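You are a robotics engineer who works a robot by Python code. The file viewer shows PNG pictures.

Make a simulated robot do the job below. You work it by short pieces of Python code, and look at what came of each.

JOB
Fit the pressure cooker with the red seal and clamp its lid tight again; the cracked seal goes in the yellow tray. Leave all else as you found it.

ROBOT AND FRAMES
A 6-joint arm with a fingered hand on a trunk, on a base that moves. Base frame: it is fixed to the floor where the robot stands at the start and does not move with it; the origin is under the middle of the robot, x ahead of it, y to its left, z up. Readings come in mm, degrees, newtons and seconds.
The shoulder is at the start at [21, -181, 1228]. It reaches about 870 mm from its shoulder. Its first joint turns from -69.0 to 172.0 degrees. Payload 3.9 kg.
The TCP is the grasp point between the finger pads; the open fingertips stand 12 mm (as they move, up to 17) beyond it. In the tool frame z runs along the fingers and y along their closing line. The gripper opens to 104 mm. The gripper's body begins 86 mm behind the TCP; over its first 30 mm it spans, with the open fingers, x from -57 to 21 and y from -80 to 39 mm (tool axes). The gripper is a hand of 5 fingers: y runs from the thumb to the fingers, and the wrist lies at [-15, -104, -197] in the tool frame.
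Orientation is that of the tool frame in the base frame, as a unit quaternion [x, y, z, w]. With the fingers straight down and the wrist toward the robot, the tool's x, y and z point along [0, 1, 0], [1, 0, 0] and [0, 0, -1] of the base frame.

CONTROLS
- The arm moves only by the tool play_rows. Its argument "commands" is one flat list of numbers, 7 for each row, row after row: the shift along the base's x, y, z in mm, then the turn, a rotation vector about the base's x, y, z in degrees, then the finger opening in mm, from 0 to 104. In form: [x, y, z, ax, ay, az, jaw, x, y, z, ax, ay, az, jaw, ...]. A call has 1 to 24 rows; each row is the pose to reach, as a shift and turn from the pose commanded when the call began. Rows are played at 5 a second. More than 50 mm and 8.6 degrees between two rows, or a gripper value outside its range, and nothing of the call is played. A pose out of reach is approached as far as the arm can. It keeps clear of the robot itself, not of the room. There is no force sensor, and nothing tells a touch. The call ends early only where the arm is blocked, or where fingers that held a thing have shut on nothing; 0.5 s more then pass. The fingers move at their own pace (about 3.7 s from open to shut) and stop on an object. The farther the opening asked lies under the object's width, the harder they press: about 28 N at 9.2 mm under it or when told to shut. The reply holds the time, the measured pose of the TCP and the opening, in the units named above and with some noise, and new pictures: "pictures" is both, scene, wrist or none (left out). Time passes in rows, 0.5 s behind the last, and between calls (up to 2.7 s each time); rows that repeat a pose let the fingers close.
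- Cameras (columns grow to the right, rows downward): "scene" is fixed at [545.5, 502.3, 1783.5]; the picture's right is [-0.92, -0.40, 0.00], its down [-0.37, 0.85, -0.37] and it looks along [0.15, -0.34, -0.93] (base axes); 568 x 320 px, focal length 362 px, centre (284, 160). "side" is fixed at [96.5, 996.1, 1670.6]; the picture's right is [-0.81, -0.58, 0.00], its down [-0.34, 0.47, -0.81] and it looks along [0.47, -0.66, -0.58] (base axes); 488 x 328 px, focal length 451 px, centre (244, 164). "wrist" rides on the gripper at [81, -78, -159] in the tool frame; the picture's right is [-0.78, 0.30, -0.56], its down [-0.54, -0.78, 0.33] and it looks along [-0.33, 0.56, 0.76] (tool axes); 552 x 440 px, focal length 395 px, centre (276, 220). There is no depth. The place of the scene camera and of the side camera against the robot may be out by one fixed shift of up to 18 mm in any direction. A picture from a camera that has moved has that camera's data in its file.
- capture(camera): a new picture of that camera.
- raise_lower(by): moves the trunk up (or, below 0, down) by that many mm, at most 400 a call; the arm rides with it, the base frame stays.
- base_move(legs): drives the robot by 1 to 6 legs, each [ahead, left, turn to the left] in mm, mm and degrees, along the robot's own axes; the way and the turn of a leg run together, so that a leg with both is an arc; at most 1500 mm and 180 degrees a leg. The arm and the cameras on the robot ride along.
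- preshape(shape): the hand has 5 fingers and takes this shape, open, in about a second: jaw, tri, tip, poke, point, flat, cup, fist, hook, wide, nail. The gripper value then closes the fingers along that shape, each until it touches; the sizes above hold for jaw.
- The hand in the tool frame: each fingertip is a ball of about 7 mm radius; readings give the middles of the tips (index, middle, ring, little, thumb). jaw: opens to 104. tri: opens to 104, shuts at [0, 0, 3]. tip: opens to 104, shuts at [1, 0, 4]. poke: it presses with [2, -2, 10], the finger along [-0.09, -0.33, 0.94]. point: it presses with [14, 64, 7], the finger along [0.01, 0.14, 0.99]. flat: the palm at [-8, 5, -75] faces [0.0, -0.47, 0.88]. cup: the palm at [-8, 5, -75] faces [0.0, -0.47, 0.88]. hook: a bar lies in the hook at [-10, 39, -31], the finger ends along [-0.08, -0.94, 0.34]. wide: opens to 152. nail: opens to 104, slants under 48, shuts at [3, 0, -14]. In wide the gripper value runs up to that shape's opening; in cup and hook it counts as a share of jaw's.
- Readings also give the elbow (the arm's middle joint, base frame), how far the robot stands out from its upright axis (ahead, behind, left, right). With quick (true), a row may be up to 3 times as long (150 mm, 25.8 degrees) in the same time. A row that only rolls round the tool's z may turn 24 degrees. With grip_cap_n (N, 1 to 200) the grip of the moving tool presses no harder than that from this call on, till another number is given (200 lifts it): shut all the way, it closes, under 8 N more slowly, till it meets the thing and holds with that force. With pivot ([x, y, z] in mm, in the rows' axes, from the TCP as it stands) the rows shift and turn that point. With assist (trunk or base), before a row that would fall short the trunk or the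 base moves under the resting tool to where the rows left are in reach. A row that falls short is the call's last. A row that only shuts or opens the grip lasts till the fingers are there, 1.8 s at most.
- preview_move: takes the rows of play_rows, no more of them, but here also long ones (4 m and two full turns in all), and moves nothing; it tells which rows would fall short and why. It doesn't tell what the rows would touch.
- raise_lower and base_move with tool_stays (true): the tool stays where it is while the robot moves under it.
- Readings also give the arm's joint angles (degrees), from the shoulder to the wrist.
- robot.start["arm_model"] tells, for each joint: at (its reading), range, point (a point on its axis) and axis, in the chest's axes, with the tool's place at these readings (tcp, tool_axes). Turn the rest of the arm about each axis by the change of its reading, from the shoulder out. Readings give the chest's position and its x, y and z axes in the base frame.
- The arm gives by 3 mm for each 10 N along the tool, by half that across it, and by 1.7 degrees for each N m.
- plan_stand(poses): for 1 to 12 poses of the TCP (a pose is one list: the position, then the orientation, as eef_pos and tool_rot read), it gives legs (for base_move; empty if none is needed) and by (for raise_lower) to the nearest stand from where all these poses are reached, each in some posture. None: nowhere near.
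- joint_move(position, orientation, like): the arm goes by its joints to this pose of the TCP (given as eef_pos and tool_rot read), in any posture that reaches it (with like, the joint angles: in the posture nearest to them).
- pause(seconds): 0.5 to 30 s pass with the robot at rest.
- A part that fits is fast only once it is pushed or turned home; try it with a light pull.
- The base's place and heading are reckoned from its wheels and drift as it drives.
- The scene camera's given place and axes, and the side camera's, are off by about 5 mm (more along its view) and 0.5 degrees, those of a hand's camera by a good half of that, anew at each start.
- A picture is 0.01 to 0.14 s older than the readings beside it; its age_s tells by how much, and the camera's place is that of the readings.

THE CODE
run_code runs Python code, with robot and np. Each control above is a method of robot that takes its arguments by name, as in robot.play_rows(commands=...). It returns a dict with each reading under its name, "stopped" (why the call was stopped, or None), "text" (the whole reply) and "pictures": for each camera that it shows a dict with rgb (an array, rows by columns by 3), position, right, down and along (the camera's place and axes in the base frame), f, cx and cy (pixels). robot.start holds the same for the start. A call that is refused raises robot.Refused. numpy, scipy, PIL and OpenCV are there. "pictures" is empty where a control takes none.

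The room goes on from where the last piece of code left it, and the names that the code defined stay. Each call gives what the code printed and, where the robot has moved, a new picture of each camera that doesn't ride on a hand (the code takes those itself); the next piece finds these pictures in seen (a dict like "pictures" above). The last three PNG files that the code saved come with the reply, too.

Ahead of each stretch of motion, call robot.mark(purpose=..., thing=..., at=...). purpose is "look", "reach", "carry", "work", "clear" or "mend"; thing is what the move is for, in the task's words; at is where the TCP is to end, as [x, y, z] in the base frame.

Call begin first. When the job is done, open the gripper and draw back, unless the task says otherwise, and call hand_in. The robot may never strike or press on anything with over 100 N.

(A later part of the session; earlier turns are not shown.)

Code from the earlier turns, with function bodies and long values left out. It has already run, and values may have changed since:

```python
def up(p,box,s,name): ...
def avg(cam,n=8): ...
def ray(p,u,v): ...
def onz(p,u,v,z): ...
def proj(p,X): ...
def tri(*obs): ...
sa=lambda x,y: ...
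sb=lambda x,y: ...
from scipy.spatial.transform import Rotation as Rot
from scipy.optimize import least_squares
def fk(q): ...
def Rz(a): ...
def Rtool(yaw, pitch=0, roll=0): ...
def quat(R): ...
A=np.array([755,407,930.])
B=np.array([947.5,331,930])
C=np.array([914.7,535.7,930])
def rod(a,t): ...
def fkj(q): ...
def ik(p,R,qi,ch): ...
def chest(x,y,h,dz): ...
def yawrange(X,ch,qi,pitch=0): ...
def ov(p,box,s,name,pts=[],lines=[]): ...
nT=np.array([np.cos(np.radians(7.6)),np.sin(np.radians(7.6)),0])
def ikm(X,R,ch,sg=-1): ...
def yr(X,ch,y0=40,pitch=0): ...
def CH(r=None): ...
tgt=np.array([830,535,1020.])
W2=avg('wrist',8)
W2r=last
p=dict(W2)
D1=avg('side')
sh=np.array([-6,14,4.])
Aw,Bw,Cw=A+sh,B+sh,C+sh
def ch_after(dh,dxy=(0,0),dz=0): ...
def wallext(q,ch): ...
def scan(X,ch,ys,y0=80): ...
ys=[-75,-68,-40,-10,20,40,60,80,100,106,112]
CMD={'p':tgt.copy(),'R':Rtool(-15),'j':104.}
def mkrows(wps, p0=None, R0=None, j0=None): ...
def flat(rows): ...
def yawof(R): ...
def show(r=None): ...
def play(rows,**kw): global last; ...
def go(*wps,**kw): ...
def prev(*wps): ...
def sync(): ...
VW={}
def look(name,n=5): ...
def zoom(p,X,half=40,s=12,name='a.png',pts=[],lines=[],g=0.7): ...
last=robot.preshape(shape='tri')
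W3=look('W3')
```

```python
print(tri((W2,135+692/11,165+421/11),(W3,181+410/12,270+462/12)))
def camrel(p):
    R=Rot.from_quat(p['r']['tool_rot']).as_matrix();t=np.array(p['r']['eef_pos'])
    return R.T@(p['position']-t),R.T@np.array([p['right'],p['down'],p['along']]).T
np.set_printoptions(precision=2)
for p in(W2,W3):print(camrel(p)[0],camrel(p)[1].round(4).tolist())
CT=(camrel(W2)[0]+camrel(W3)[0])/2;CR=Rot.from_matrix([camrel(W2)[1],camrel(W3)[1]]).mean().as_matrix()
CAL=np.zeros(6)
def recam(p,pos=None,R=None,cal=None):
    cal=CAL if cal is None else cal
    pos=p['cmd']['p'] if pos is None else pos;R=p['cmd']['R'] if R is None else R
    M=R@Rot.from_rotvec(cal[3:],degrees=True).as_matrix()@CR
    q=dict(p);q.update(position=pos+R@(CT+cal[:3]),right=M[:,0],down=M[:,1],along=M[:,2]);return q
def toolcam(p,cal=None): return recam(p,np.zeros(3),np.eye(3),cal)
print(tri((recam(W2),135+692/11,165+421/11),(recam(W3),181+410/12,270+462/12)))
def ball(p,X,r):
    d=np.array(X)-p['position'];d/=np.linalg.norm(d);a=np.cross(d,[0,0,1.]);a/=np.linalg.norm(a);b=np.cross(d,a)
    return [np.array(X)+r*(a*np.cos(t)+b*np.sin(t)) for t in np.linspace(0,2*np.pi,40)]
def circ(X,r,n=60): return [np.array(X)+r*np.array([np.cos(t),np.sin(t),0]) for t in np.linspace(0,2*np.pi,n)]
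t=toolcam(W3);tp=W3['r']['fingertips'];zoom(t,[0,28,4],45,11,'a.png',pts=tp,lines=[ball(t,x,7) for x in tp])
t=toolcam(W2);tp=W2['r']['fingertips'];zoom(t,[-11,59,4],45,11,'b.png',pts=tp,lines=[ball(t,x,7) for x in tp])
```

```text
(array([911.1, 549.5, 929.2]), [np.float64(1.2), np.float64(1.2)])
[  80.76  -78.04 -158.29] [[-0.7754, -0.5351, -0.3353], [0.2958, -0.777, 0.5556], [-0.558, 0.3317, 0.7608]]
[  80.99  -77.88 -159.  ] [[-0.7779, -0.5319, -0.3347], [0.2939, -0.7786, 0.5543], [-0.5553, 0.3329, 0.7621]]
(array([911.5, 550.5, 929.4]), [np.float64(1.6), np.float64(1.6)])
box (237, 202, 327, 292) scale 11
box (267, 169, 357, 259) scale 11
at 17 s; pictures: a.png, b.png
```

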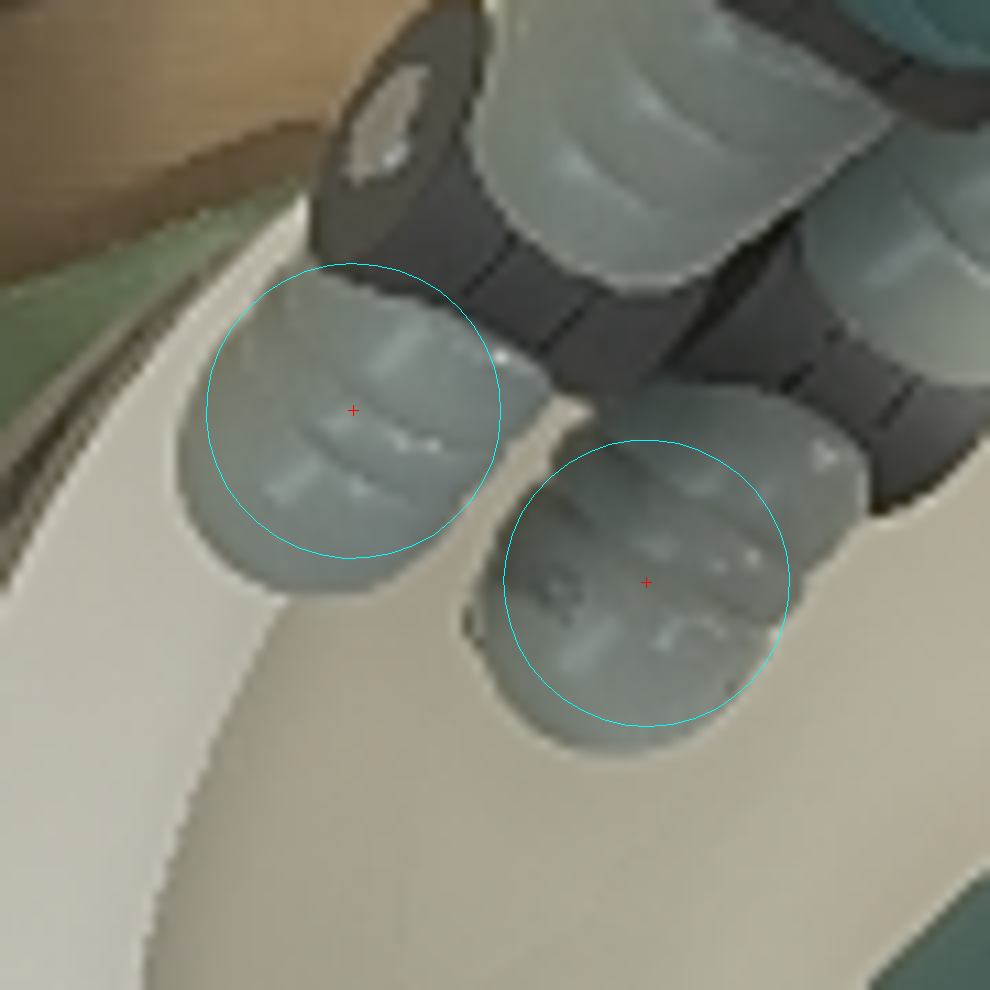

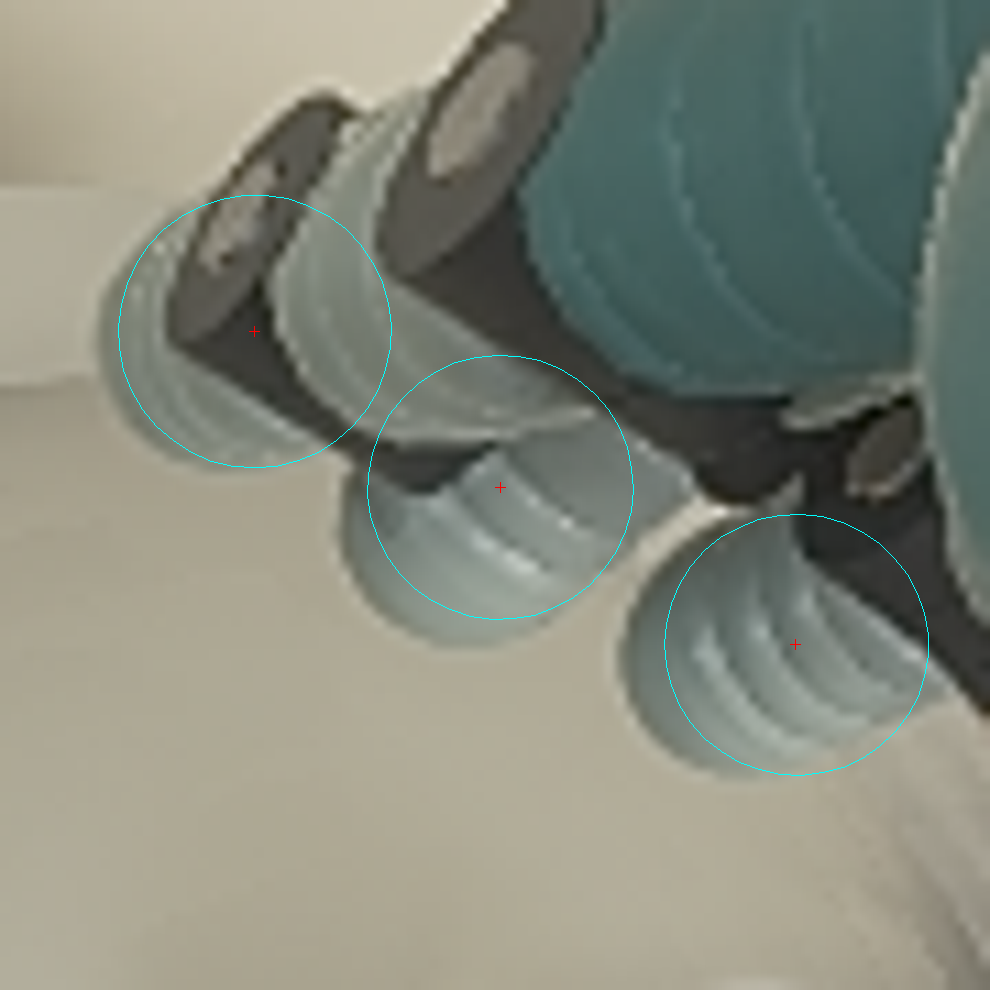

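```python
TIPOBS=[(W3['r']['fingertips'][0],237+325/11,202+448/11),(W3['r']['fingertips'][1],237+615/11,202+612/11),
(W2['r']['fingertips'][0],267+235/11,169+338/11),(W2['r']['fingertips'][1],267+470/11,169+518/11),(W2['r']['fingertips'][2],267+748/11,169+652/11)]
robot.mark(purpose='reach',thing='left far wing nut',at=[911,550,929])
last=robot.base_move(legs=[[0,0,18]],tool_stays=True);print(last['text'])
W4=look('W4');zoom(W4,Cw,name='b.png',pts=[[911.1,549.5,929.2]])
prev(([911,550,930],-68,None,100,30),(None,20,None,50,10),(None,106,None,50,10))
```

```text
time: 20.5
eef_pos: [910.1, 545.8, 983.2]
tool_rot: [0.915, 0.403, 0.0, -0.003]
opening: 45.5
shape: tri
fingertips: [[9.0, 29.7, 4.7], [-8.6, 30.4, 4.4], [-25.1, -6.8, -54.8], [-35.3, -7.6, -61.0], [0.5, -30.8, 3.0]]
joint angles: [46.8, 31.7, 0.0, 67.5, -15.7, -111.1, 77.3]
elbow: [603.8, 431.7, 1051.2]
trunk travel left (down, up): [-333.0, 124.0]
robot x, y, heading: [177.1, 370.6, 63.8]
stands out: [563.0, 308.0, 284.0, 644.0]
chest position: [172.4, 357.9, 1230.8]
chest axes: [[0.4419, 0.896, -0.0435], [-0.8968, 0.4425, 0.0036], [0.0224, 0.0374, 0.999]]
box (177, 272, 257, 352) scale 12
every row is in reach
fingertips at the last pose, as now bent (base frame): [[895.0, 572.0, 925.0], [913.0, 577.0, 925.0], [938.0, 545.0, 984.0], [949.0, 548.0, 991.0], [920.0, 515.0, 926.0]]
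at 21 s; pictures: scene, side, b.png
```

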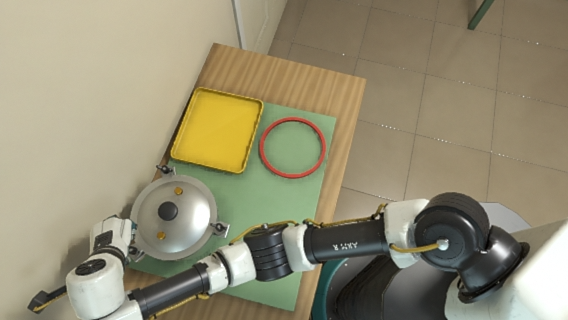

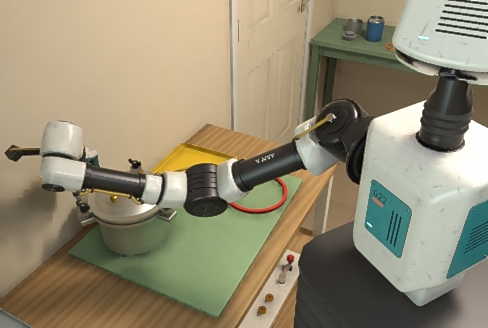

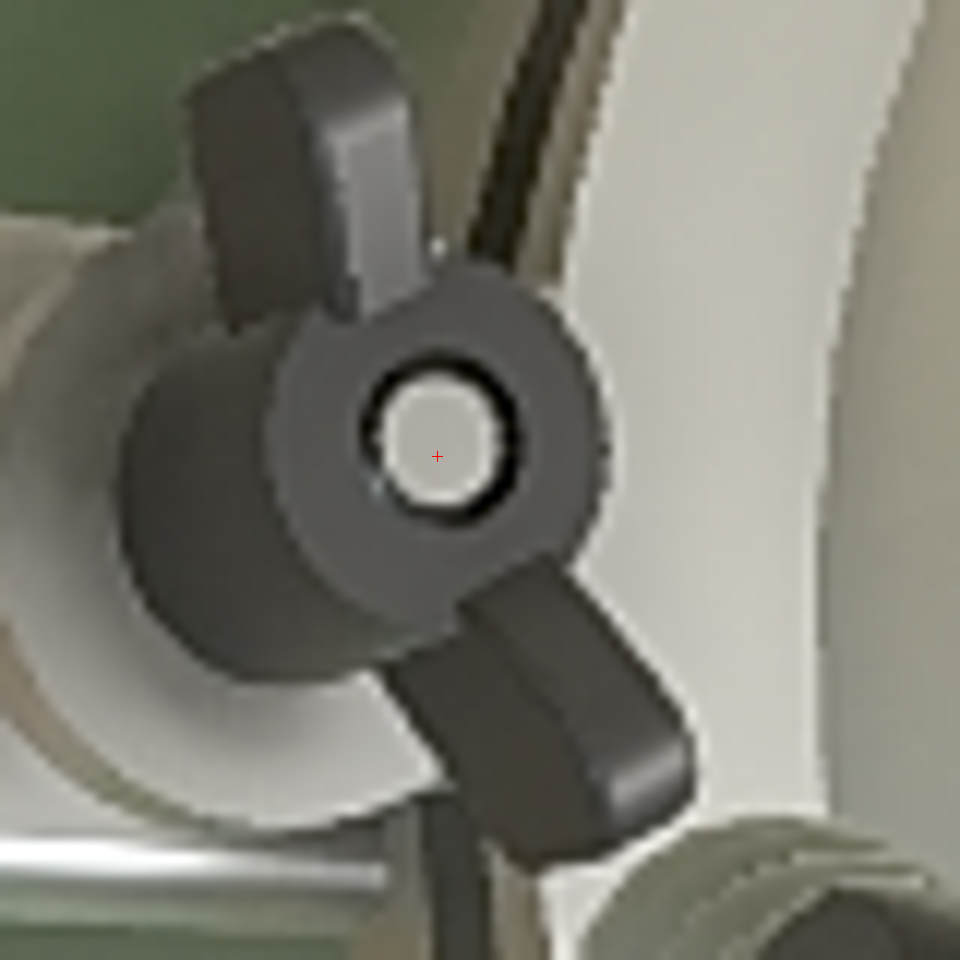

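```python
CMD['R']=Rtool(-42.3);W4['cmd']=dict(CMD)
go(([911,550,953],-68,38,15))
W5=look('W5');up(W5,None,2.5,'a.png');zoom(recam(W5),[911.5,550.5,929.4],50,10,name='b.png',pts=[[911.5,550.5,929.4]])
```

```text
t 21.9 pos [912.0, 547.4, 951.2] yaw -68.1 tilt [-0.09  0.45] open 36.7 q [57.4, 27.9, 0.0, 43.6, -21.0, -111.8, 100.9] stopped None 
   tips [[7.9, 25.6, 4.3], [-8.6, 26.2, 4.3], [-25.1, -6.8, -54.8], [-36.3, -8.0, -60.8], [-1.4, -26.7, 2.5]]
box (195, 251, 295, 351) scale 10
at 22 s; pictures: scene, side, a.png, b.png
```

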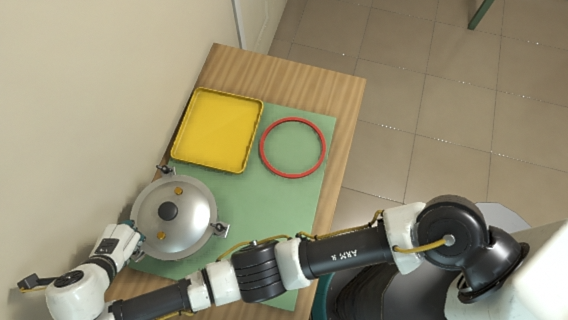

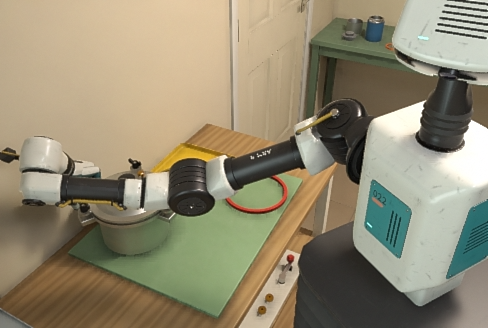

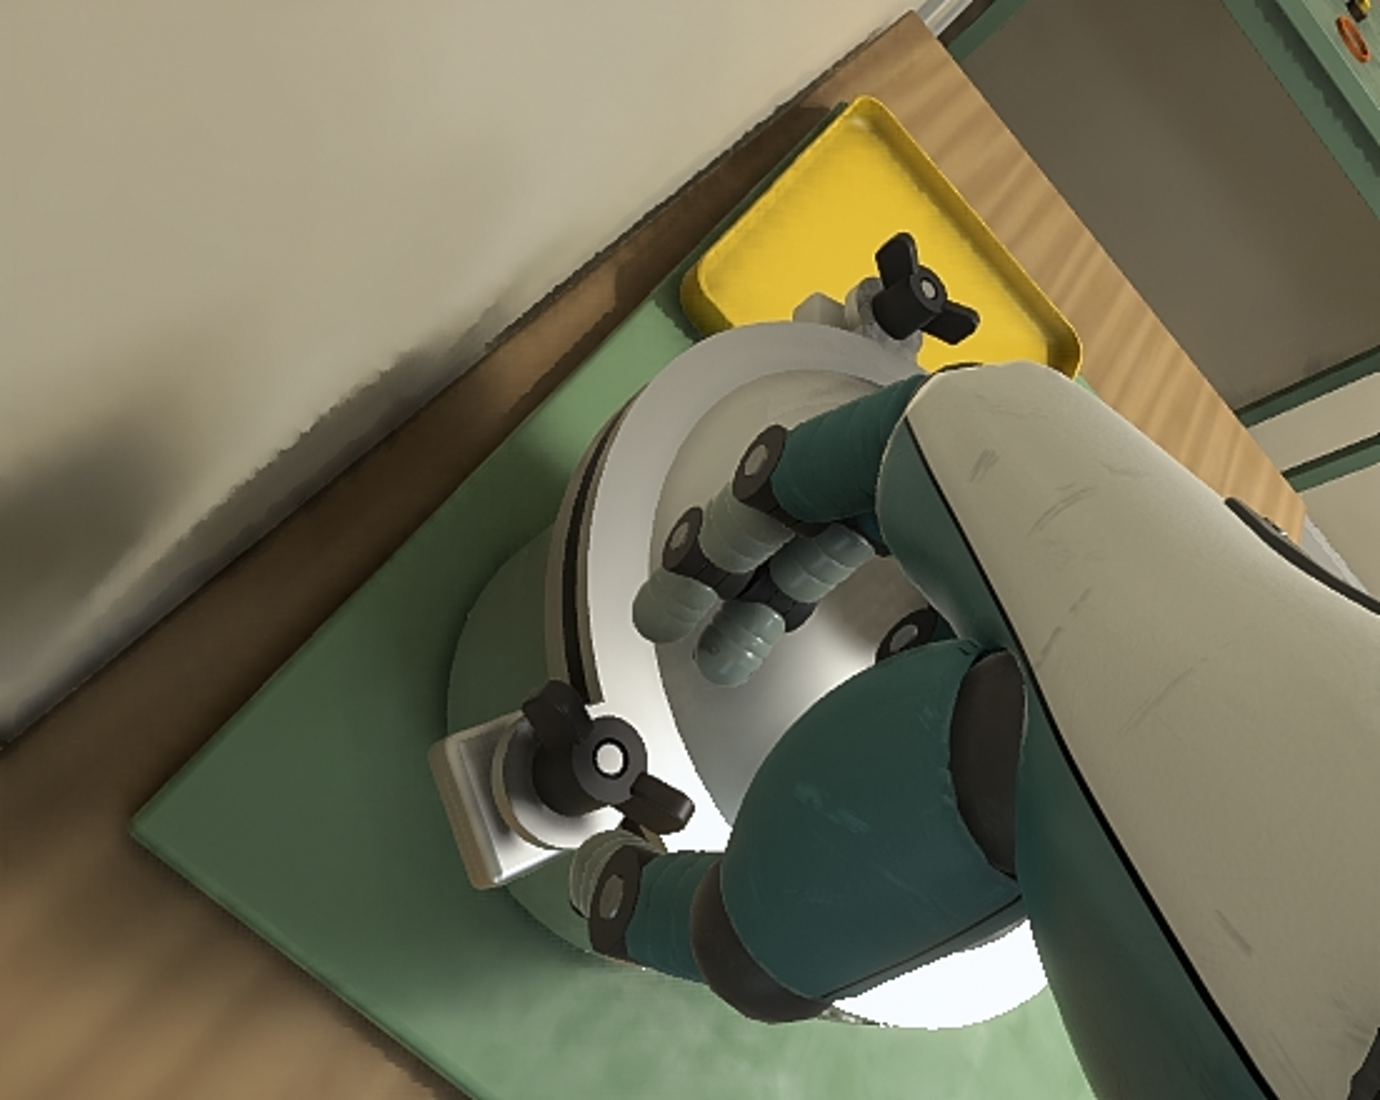

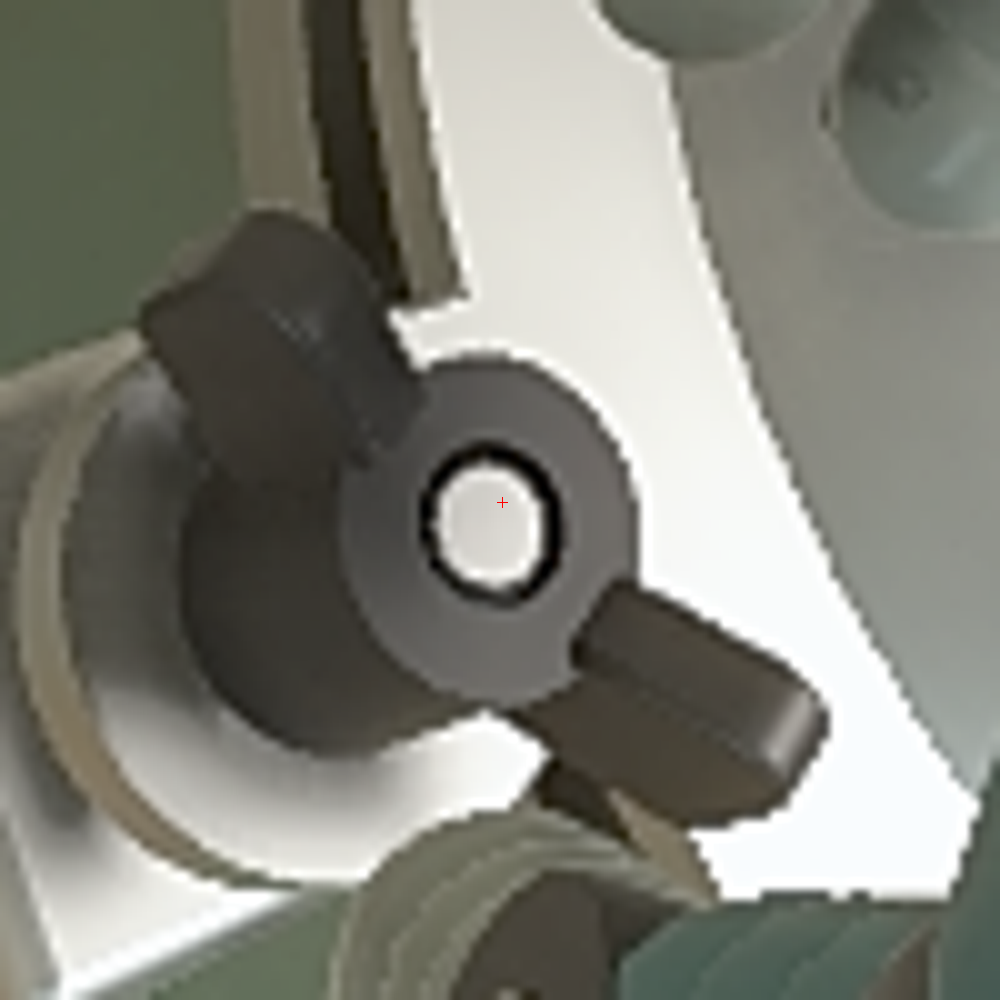

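```python
OBS=[('W2','C',135+692/11,165+421/11,.3),('W3','C',181+410/12,270+462/12,.3),('W4','C',177+441/12,272+441/12,.3),('W5','C',195+488/10,251+524/10,.3),
('W5','B',928/2.5,290/2.5,.5),
('W2','mat',254/2.5,501/2.5,1.2),('W3','mat',160/2.5,738/2.5,1.2),('W5','mat',133/2.5,825/2.5,1.2),('W3','tab',1116/2.5,365/2.5,1),('W5','tab',913/2.5,10/2.5,1)]
def bundle(OBS,verbose=True,same=('A','B','C')):
    vs=sorted({o[0] for o in OBS});ps=sorted({o[1] for o in OBS})
    X0=[]
    for n in ps:
        o=[o for o in OBS if o[1]==n][0];X0.append(onz(recam(VW[o[0]]),o[2],o[3],770 if n[0].islower() else 930))
    def res(x):
        cal=x[:6];dv=x[6:6+6*len(vs)].reshape(-1,6);X=x[6+6*len(vs):].reshape(-1,3)
        r=[cal[:3]/2.5,cal[3:]/.3,(dv[:,:3]/.6).ravel(),(dv[:,3:]/.15).ravel()]
        cams={v:recam(VW[v],VW[v]['cmd']['p']+d[:3],Rot.from_rotvec(d[3:],degrees=True).as_matrix()@VW[v]['cmd']['R'],cal) for v,d in zip(vs,dv)}
        for v,n,u,w,s in OBS:r.append((proj(cams[v],X[ps.index(n)])-[u,w])/s)
        t=toolcam(W2,cal)
        for P,u,w in TIPOBS:r.append((proj(t,P)-[u,w])/1.5)
        z=[X[ps.index(n)][2] for n in ps if n[0] in same]
        r.append((np.array(z)-np.mean(z))/.3)
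        return np.concatenate(r)
    s=least_squares(res,np.r_[np.zeros(6+6*len(vs)),np.ravel(X0)])
    sd=np.sqrt(np.diag(np.linalg.pinv(s.jac.T@s.jac)));k=6+6*len(vs)
    out=dict(zip(ps,s.x[k:].reshape(-1,3)))
    if verbose:
        print('cost',s.cost,'cal',s.x[:6],sd[:6])
        for n,e in zip(ps,sd[k:].reshape(-1,3)):print(n,out[n],e)
    return s.x[:6],out,dict(zip(vs,s.x[6:k].reshape(-1,6)))
CAL,PT,DV=bundle(OBS);print(DV,np.linalg.norm(PT['B']-PT['C']))
def nutlines(top,ang,h=14,r=8.2):
    top=np.array(top,float);e=Rz(ang)[:,0];f=Rz(ang)[:,1];z=np.array([0,0,1.])
    L=[circ(top,r),circ(top-z*h,r),circ(top,3)]
    for s in(1,-1):L.append([top+s*e*8+f*2.7,top+s*e*17+f*2.7+z*7,top+s*e*17-f*2.7+z*7,top+s*e*8-f*2.7])
    return L
for v,nm in((W5,'a.png'),(W3,'b.png')):
    p=recam(v);o=[o for o in OBS if VW[o[0]] is v and o[1]=='C'][0];X=onz(p,o[2],o[3],PT['C'][2]);print(X)
    zoom(p,X,50,10,nm,lines=nutlines(X,9)+[circ(X-[0,0,14],14)])
p=recam(W5);X=onz(p,928/2.5,290/2.5,PT['C'][2]);zoom(p,X,40,12,'c.png',lines=nutlines(X,9)+[circ(X-[0,0,14],14)])
```

```text
cost 11.228350960448227 cal [-1.1   1.46 -1.46  0.13  0.02 -0.29] [1.19 1.43 1.72 0.25 0.24 0.27]
B [943.67 345.72 931.77] [1.13 2.91 1.45]
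C [911.73 550.94 931.77] [0.59 0.92 1.38]
mat [962.96 600.07 770.87] [1.43 1.5  5.26]
tab [1106.48 -161.03  759.22] [13.59 61.94 28.49]
{'W2': array([-0.35,  1.37, -0.61,  0.14,  0.1 ,  0.14]), 'W3': array([ 0.11, -0.31,  0.15, -0.09, -0.04,  0.  ]), 'W4': array([ 0.03, -0.98,  0.5 , -0.06, -0.  , -0.  ]), 'W5': array([ 0.22, -0.09, -0.03,  0.05,  0.02, -0.01])} 207.6869461344619
[911.49 551.   931.77]
box (193, 253, 293, 353) scale 10
[911.58 551.41 931.77]
box (165, 258, 265, 358) scale 10
box (331, 76, 411, 156) scale 12
at 22 s; pictures: a.png, b.png, c.png
```

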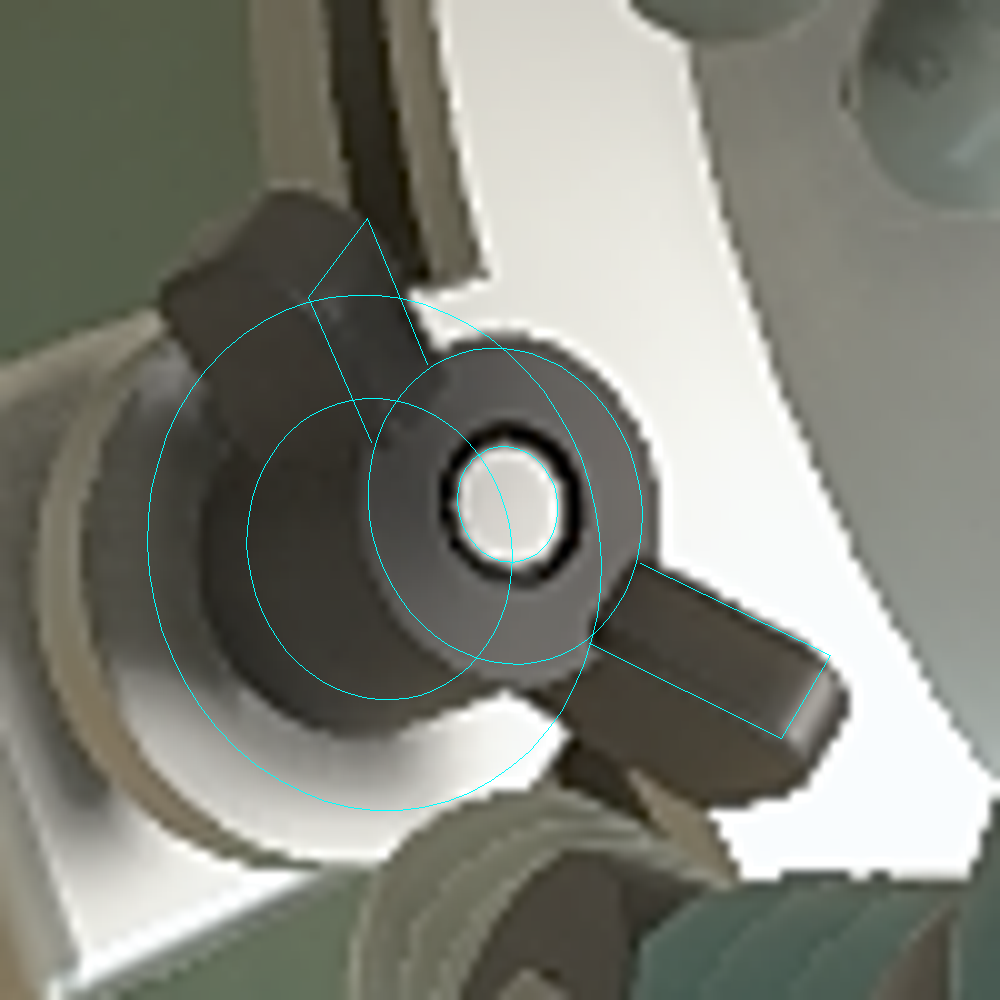

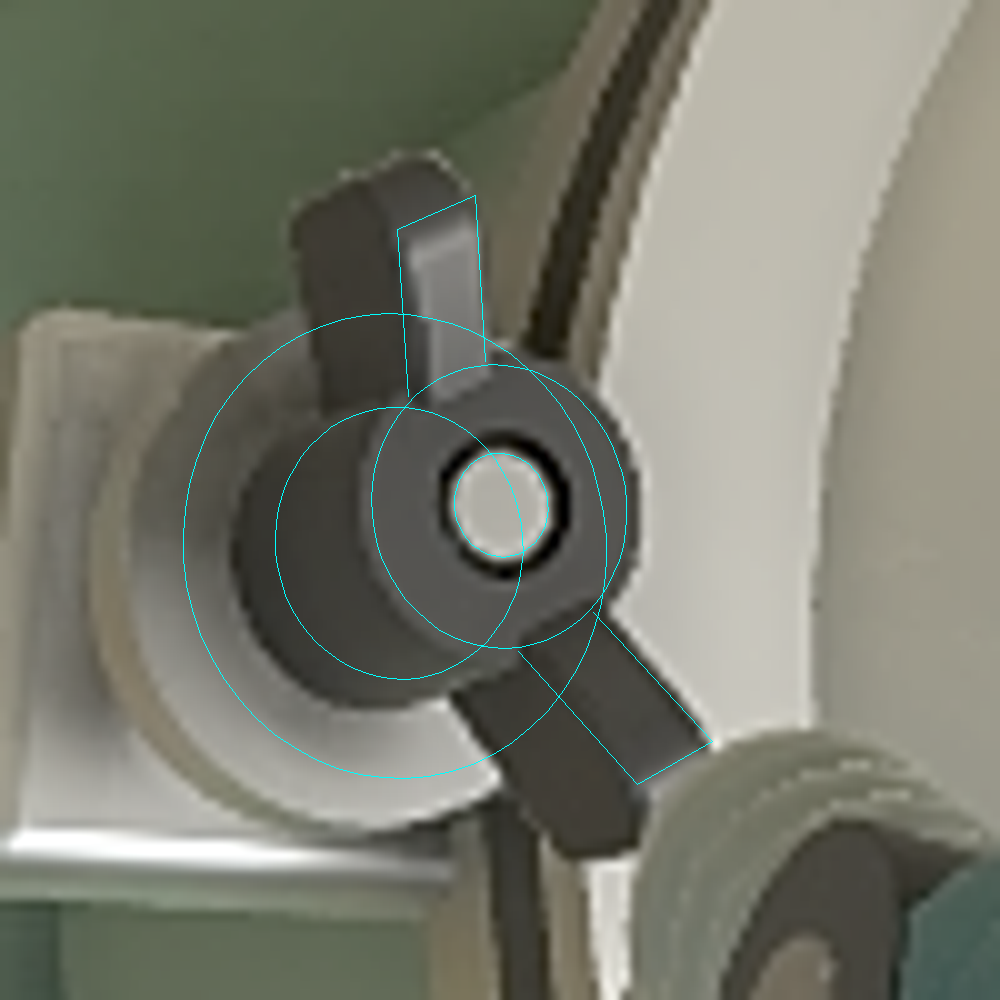

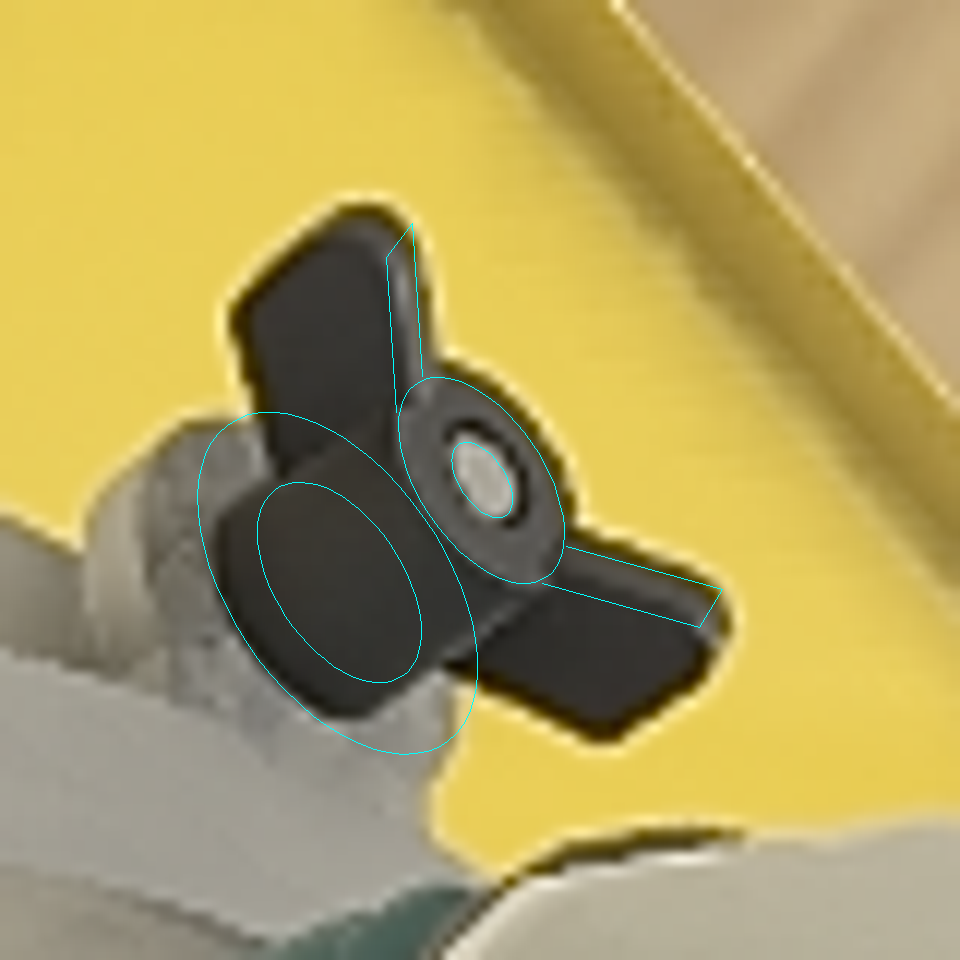

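```python
def nutlines(top,ang,h=17.5,r=9):
    top=np.array(top,float);e=Rz(ang)[:,0];f=Rz(ang)[:,1];z=np.array([0,0,1.])
    L=[circ(top+.5*z,r),circ(top-z*h,r),circ(top+.5*z,4)]
    for s in(1,-1):L.append([top+s*e*8+f*2.7,top+s*e*17+f*2.7+z*7,top+s*e*17-f*2.7+z*7,top+s*e*8-f*2.7])
    return L
GC=np.array([911.5,551,929.])
robot.mark(purpose='reach',thing='left far wing nut',at=GC.tolist())
go((GC,None,30,12),(None,None,0))
W6=look('W6');zoom(recam(W6),GC,60,9,'a.png',lines=nutlines([911.5,551,931.8],9))
```

```text
t 24.9 pos [912.5, 545.5, 927.0] yaw -68.2 tilt [-0.04  0.23] open 6.4 q [55.8, 27.5, 0.0, 42.0, -20.1, -109.2, 102.7] stopped None 
   tips [[8.9, 8.9, 3.2], [-9.2, 6.7, 2.6], [-25.1, -7.2, -61.9], [-35.9, -6.5, -67.3], [0.5, -14.8, 1.9]]
box (207, 235, 327, 355) scale 9
at 25 s; pictures: scene, side, a.png
```

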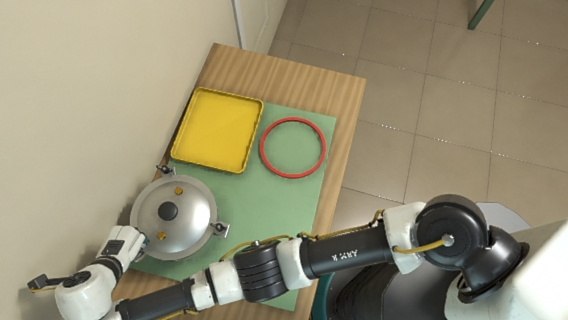

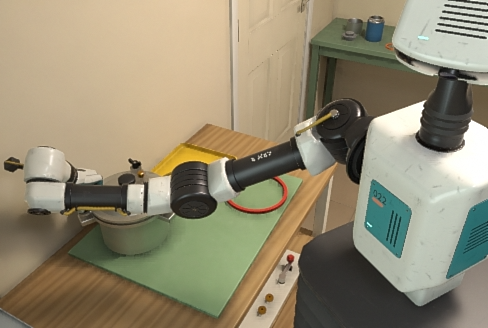

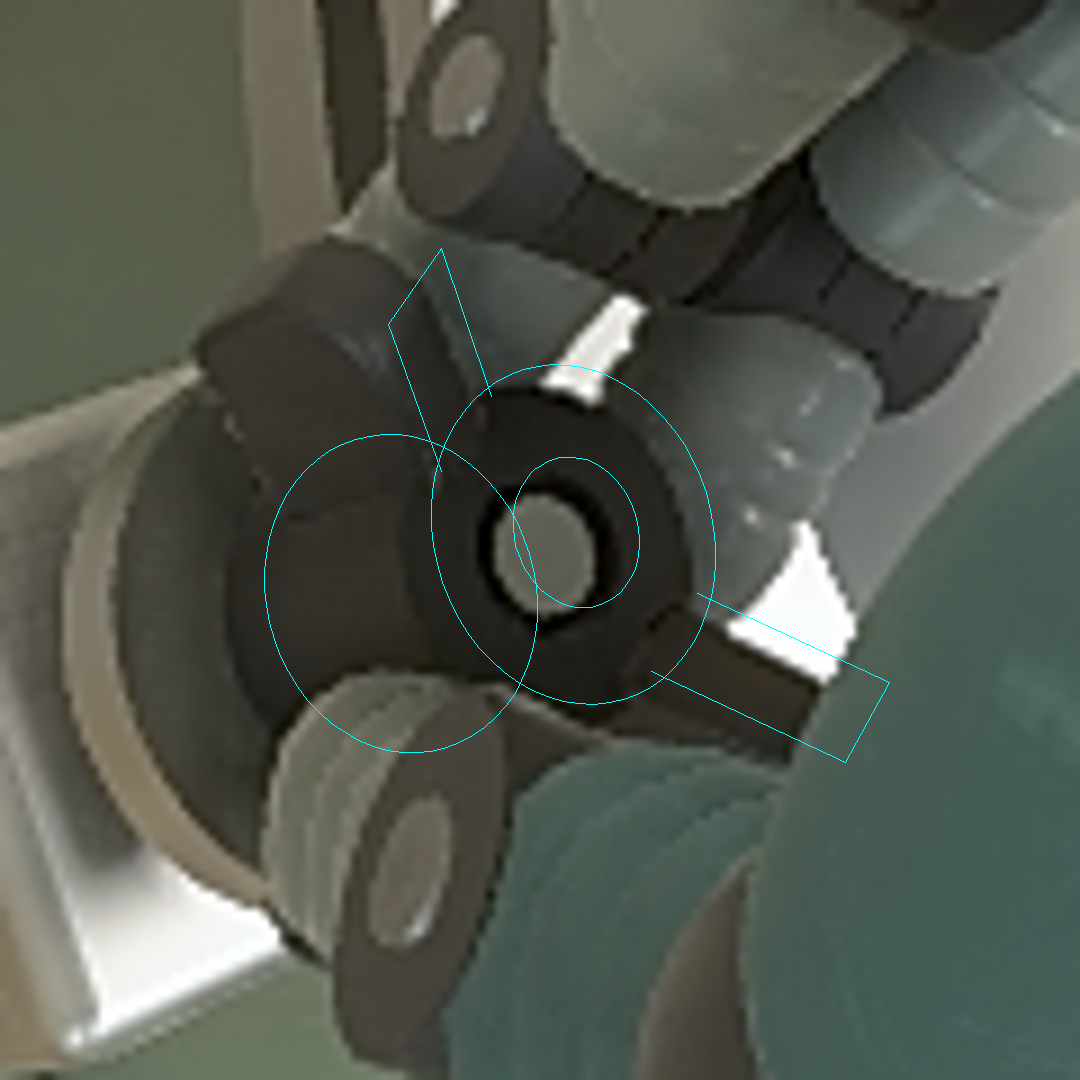

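```python
t=toolcam(W6);print(onz(t,207+545/9,235+555/9,-2.8))
NO=np.array([0.5,-2.3,0])
def at(N,yaw,z): 
    P=np.array([N[0],N[1],z],float);return P-Rtool(yaw)@NO
def arc(N,y0,y1,z0,z1,jaw,step=8.3):
    n=int(np.ceil(abs(y1-y0)/step))
    return [(at(N,y,z),Rtool(y),jaw) for y,z in zip(np.linspace(y0,y1,n+1)[1:],np.linspace(z0,z1,n+1)[1:])]
robot.mark(purpose='work',thing='left far wing nut',at=GC.tolist())
play(arc(GC,-68,20,929,929.5,0))
W7=look('W7');zoom(recam(W7),GC,60,9,'a.png',lines=nutlines([911.5,551,931.8],9+88));up(W7,None,2,'b.png')
```

```text
[ 1.08 -1.86 -2.8 ]
t 27.7 pos [914.6, 545.0, 929.4] yaw 20.0 tilt [-0.13 -0.19] open 4.4 q [18.0, 51.9, 0.0, 90.4, 26.5, -78.7, 42.8] stopped None 
   tips [[10.1, 10.5, 4.8], [-9.3, 4.1, 1.8], [-24.9, -5.2, -65.6], [-37.1, -5.7, -69.9], [-1.3, -13.0, 2.4]]
box (204, 239, 324, 359) scale 9
at 28 s; pictures: scene, side, a.png, b.png
```

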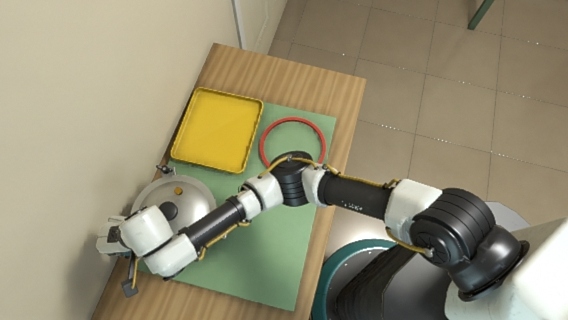

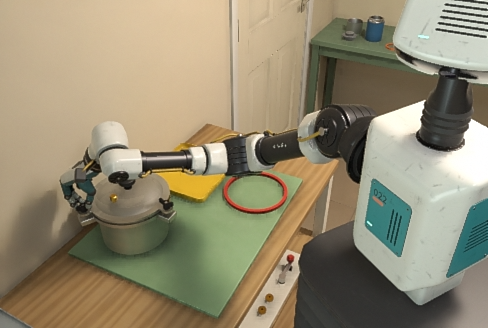

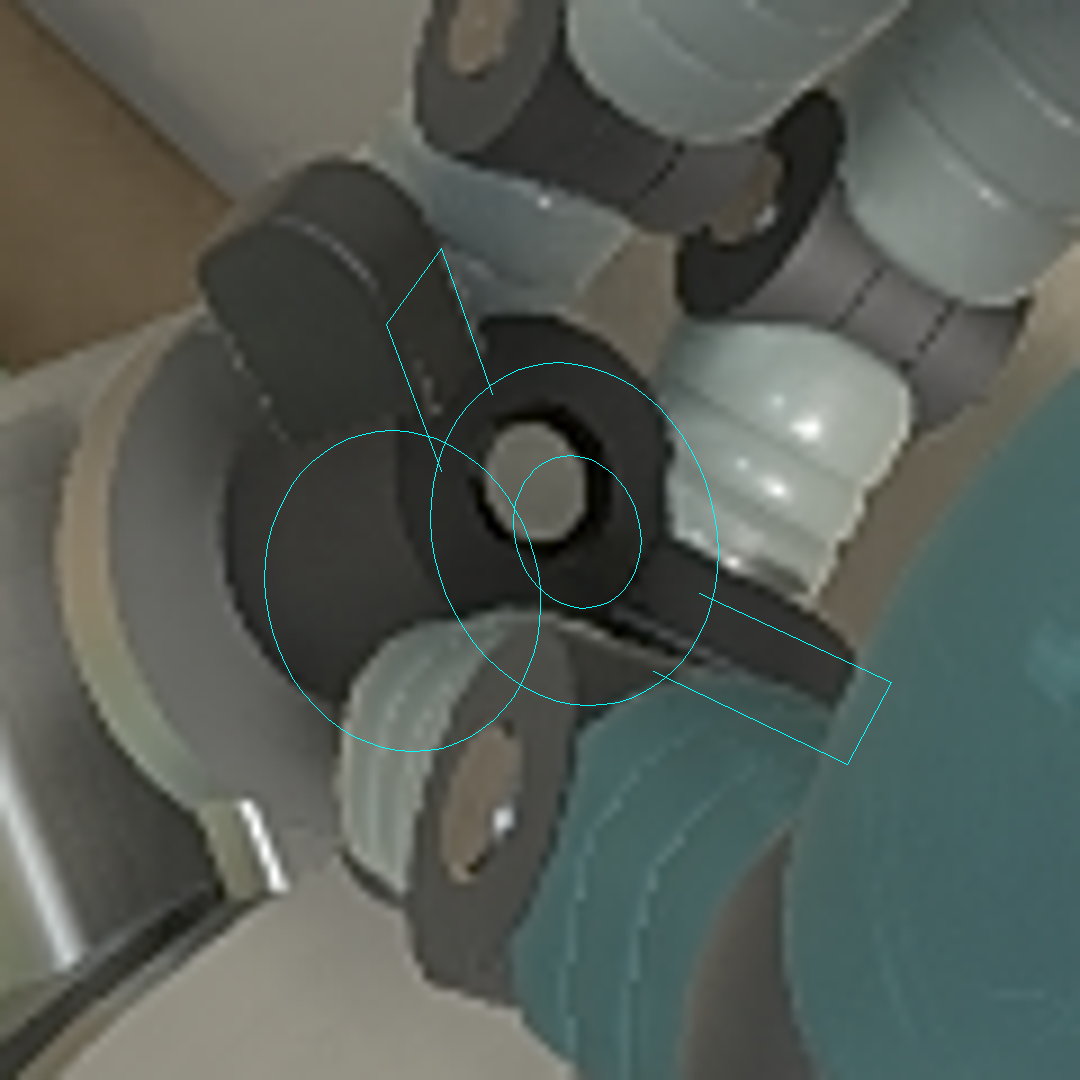

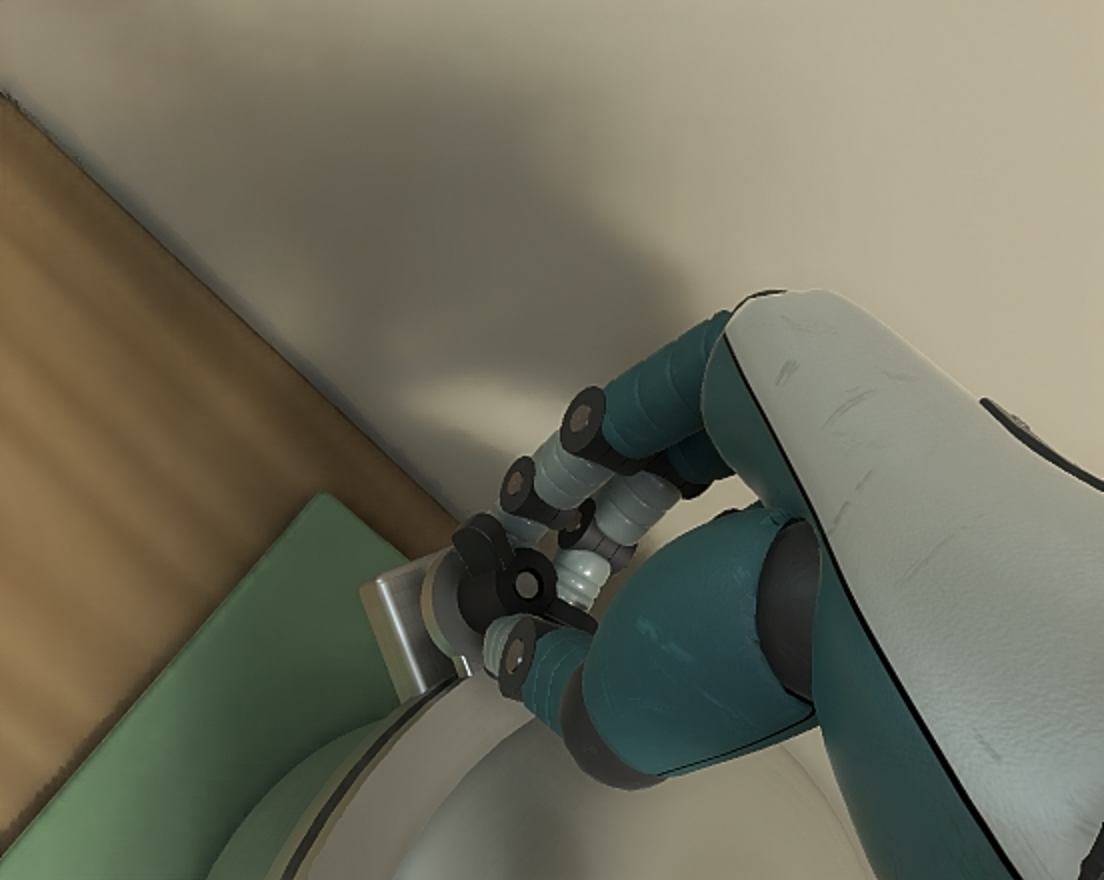

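```python
play(arc(GC+[0,1,0],20,106,929.5,930,0))
W8=look('W8');zoom(recam(W8),GC,60,9,'a.png');up(W8,None,2,'b.png')
print(last['text'])
```

```text
t 30.4 pos [914.0, 550.2, 928.5] yaw 106.0 tilt [0.08 0.24] open 5.6 q [47.5, 52.0, 0.0, 50.7, 70.5, -92.9, -67.8] stopped None 
   tips [[9.4, 9.6, 5.1], [-9.2, 2.7, 1.9], [-24.9, -5.2, -65.6], [-37.1, -5.7, -69.9], [0.1, -14.2, 2.1]]
box (202, 240, 322, 360) scale 9
time: 30.4
eef_pos: [914.0, 550.2, 928.5]
tool_rot: [-0.139, 0.99, 0.002, 0.001]
opening: 5.6
shape: tri
fingertips: [[9.4, 9.6, 5.1], [-9.2, 2.7, 1.9], [-24.9, -5.2, -65.6], [-37.1, -5.7, -69.9], [0.1, -14.2, 2.1]]
joint angles: [47.5, 52.0, 0.0, 50.7, 70.5, -92.9, -67.8]
elbow: [656.7, 345.5, 1106.8]
joints allow a turn about the tool's z of: [180.0, 0.0]
trunk travel left (down, up): [-333.0, 124.0]
robot x, y, heading: [177.1, 370.6, 63.8]
stands out: [543.0, 308.0, 284.0, 721.0]
chest position: [174.1, 356.5, 1229.4]
chest axes: [[0.442, 0.8959, -0.0437], [-0.8967, 0.4426, 0.0046], [0.0235, 0.0372, 0.999]]
at 30 s; pictures: scene, side, a.png, b.png
```

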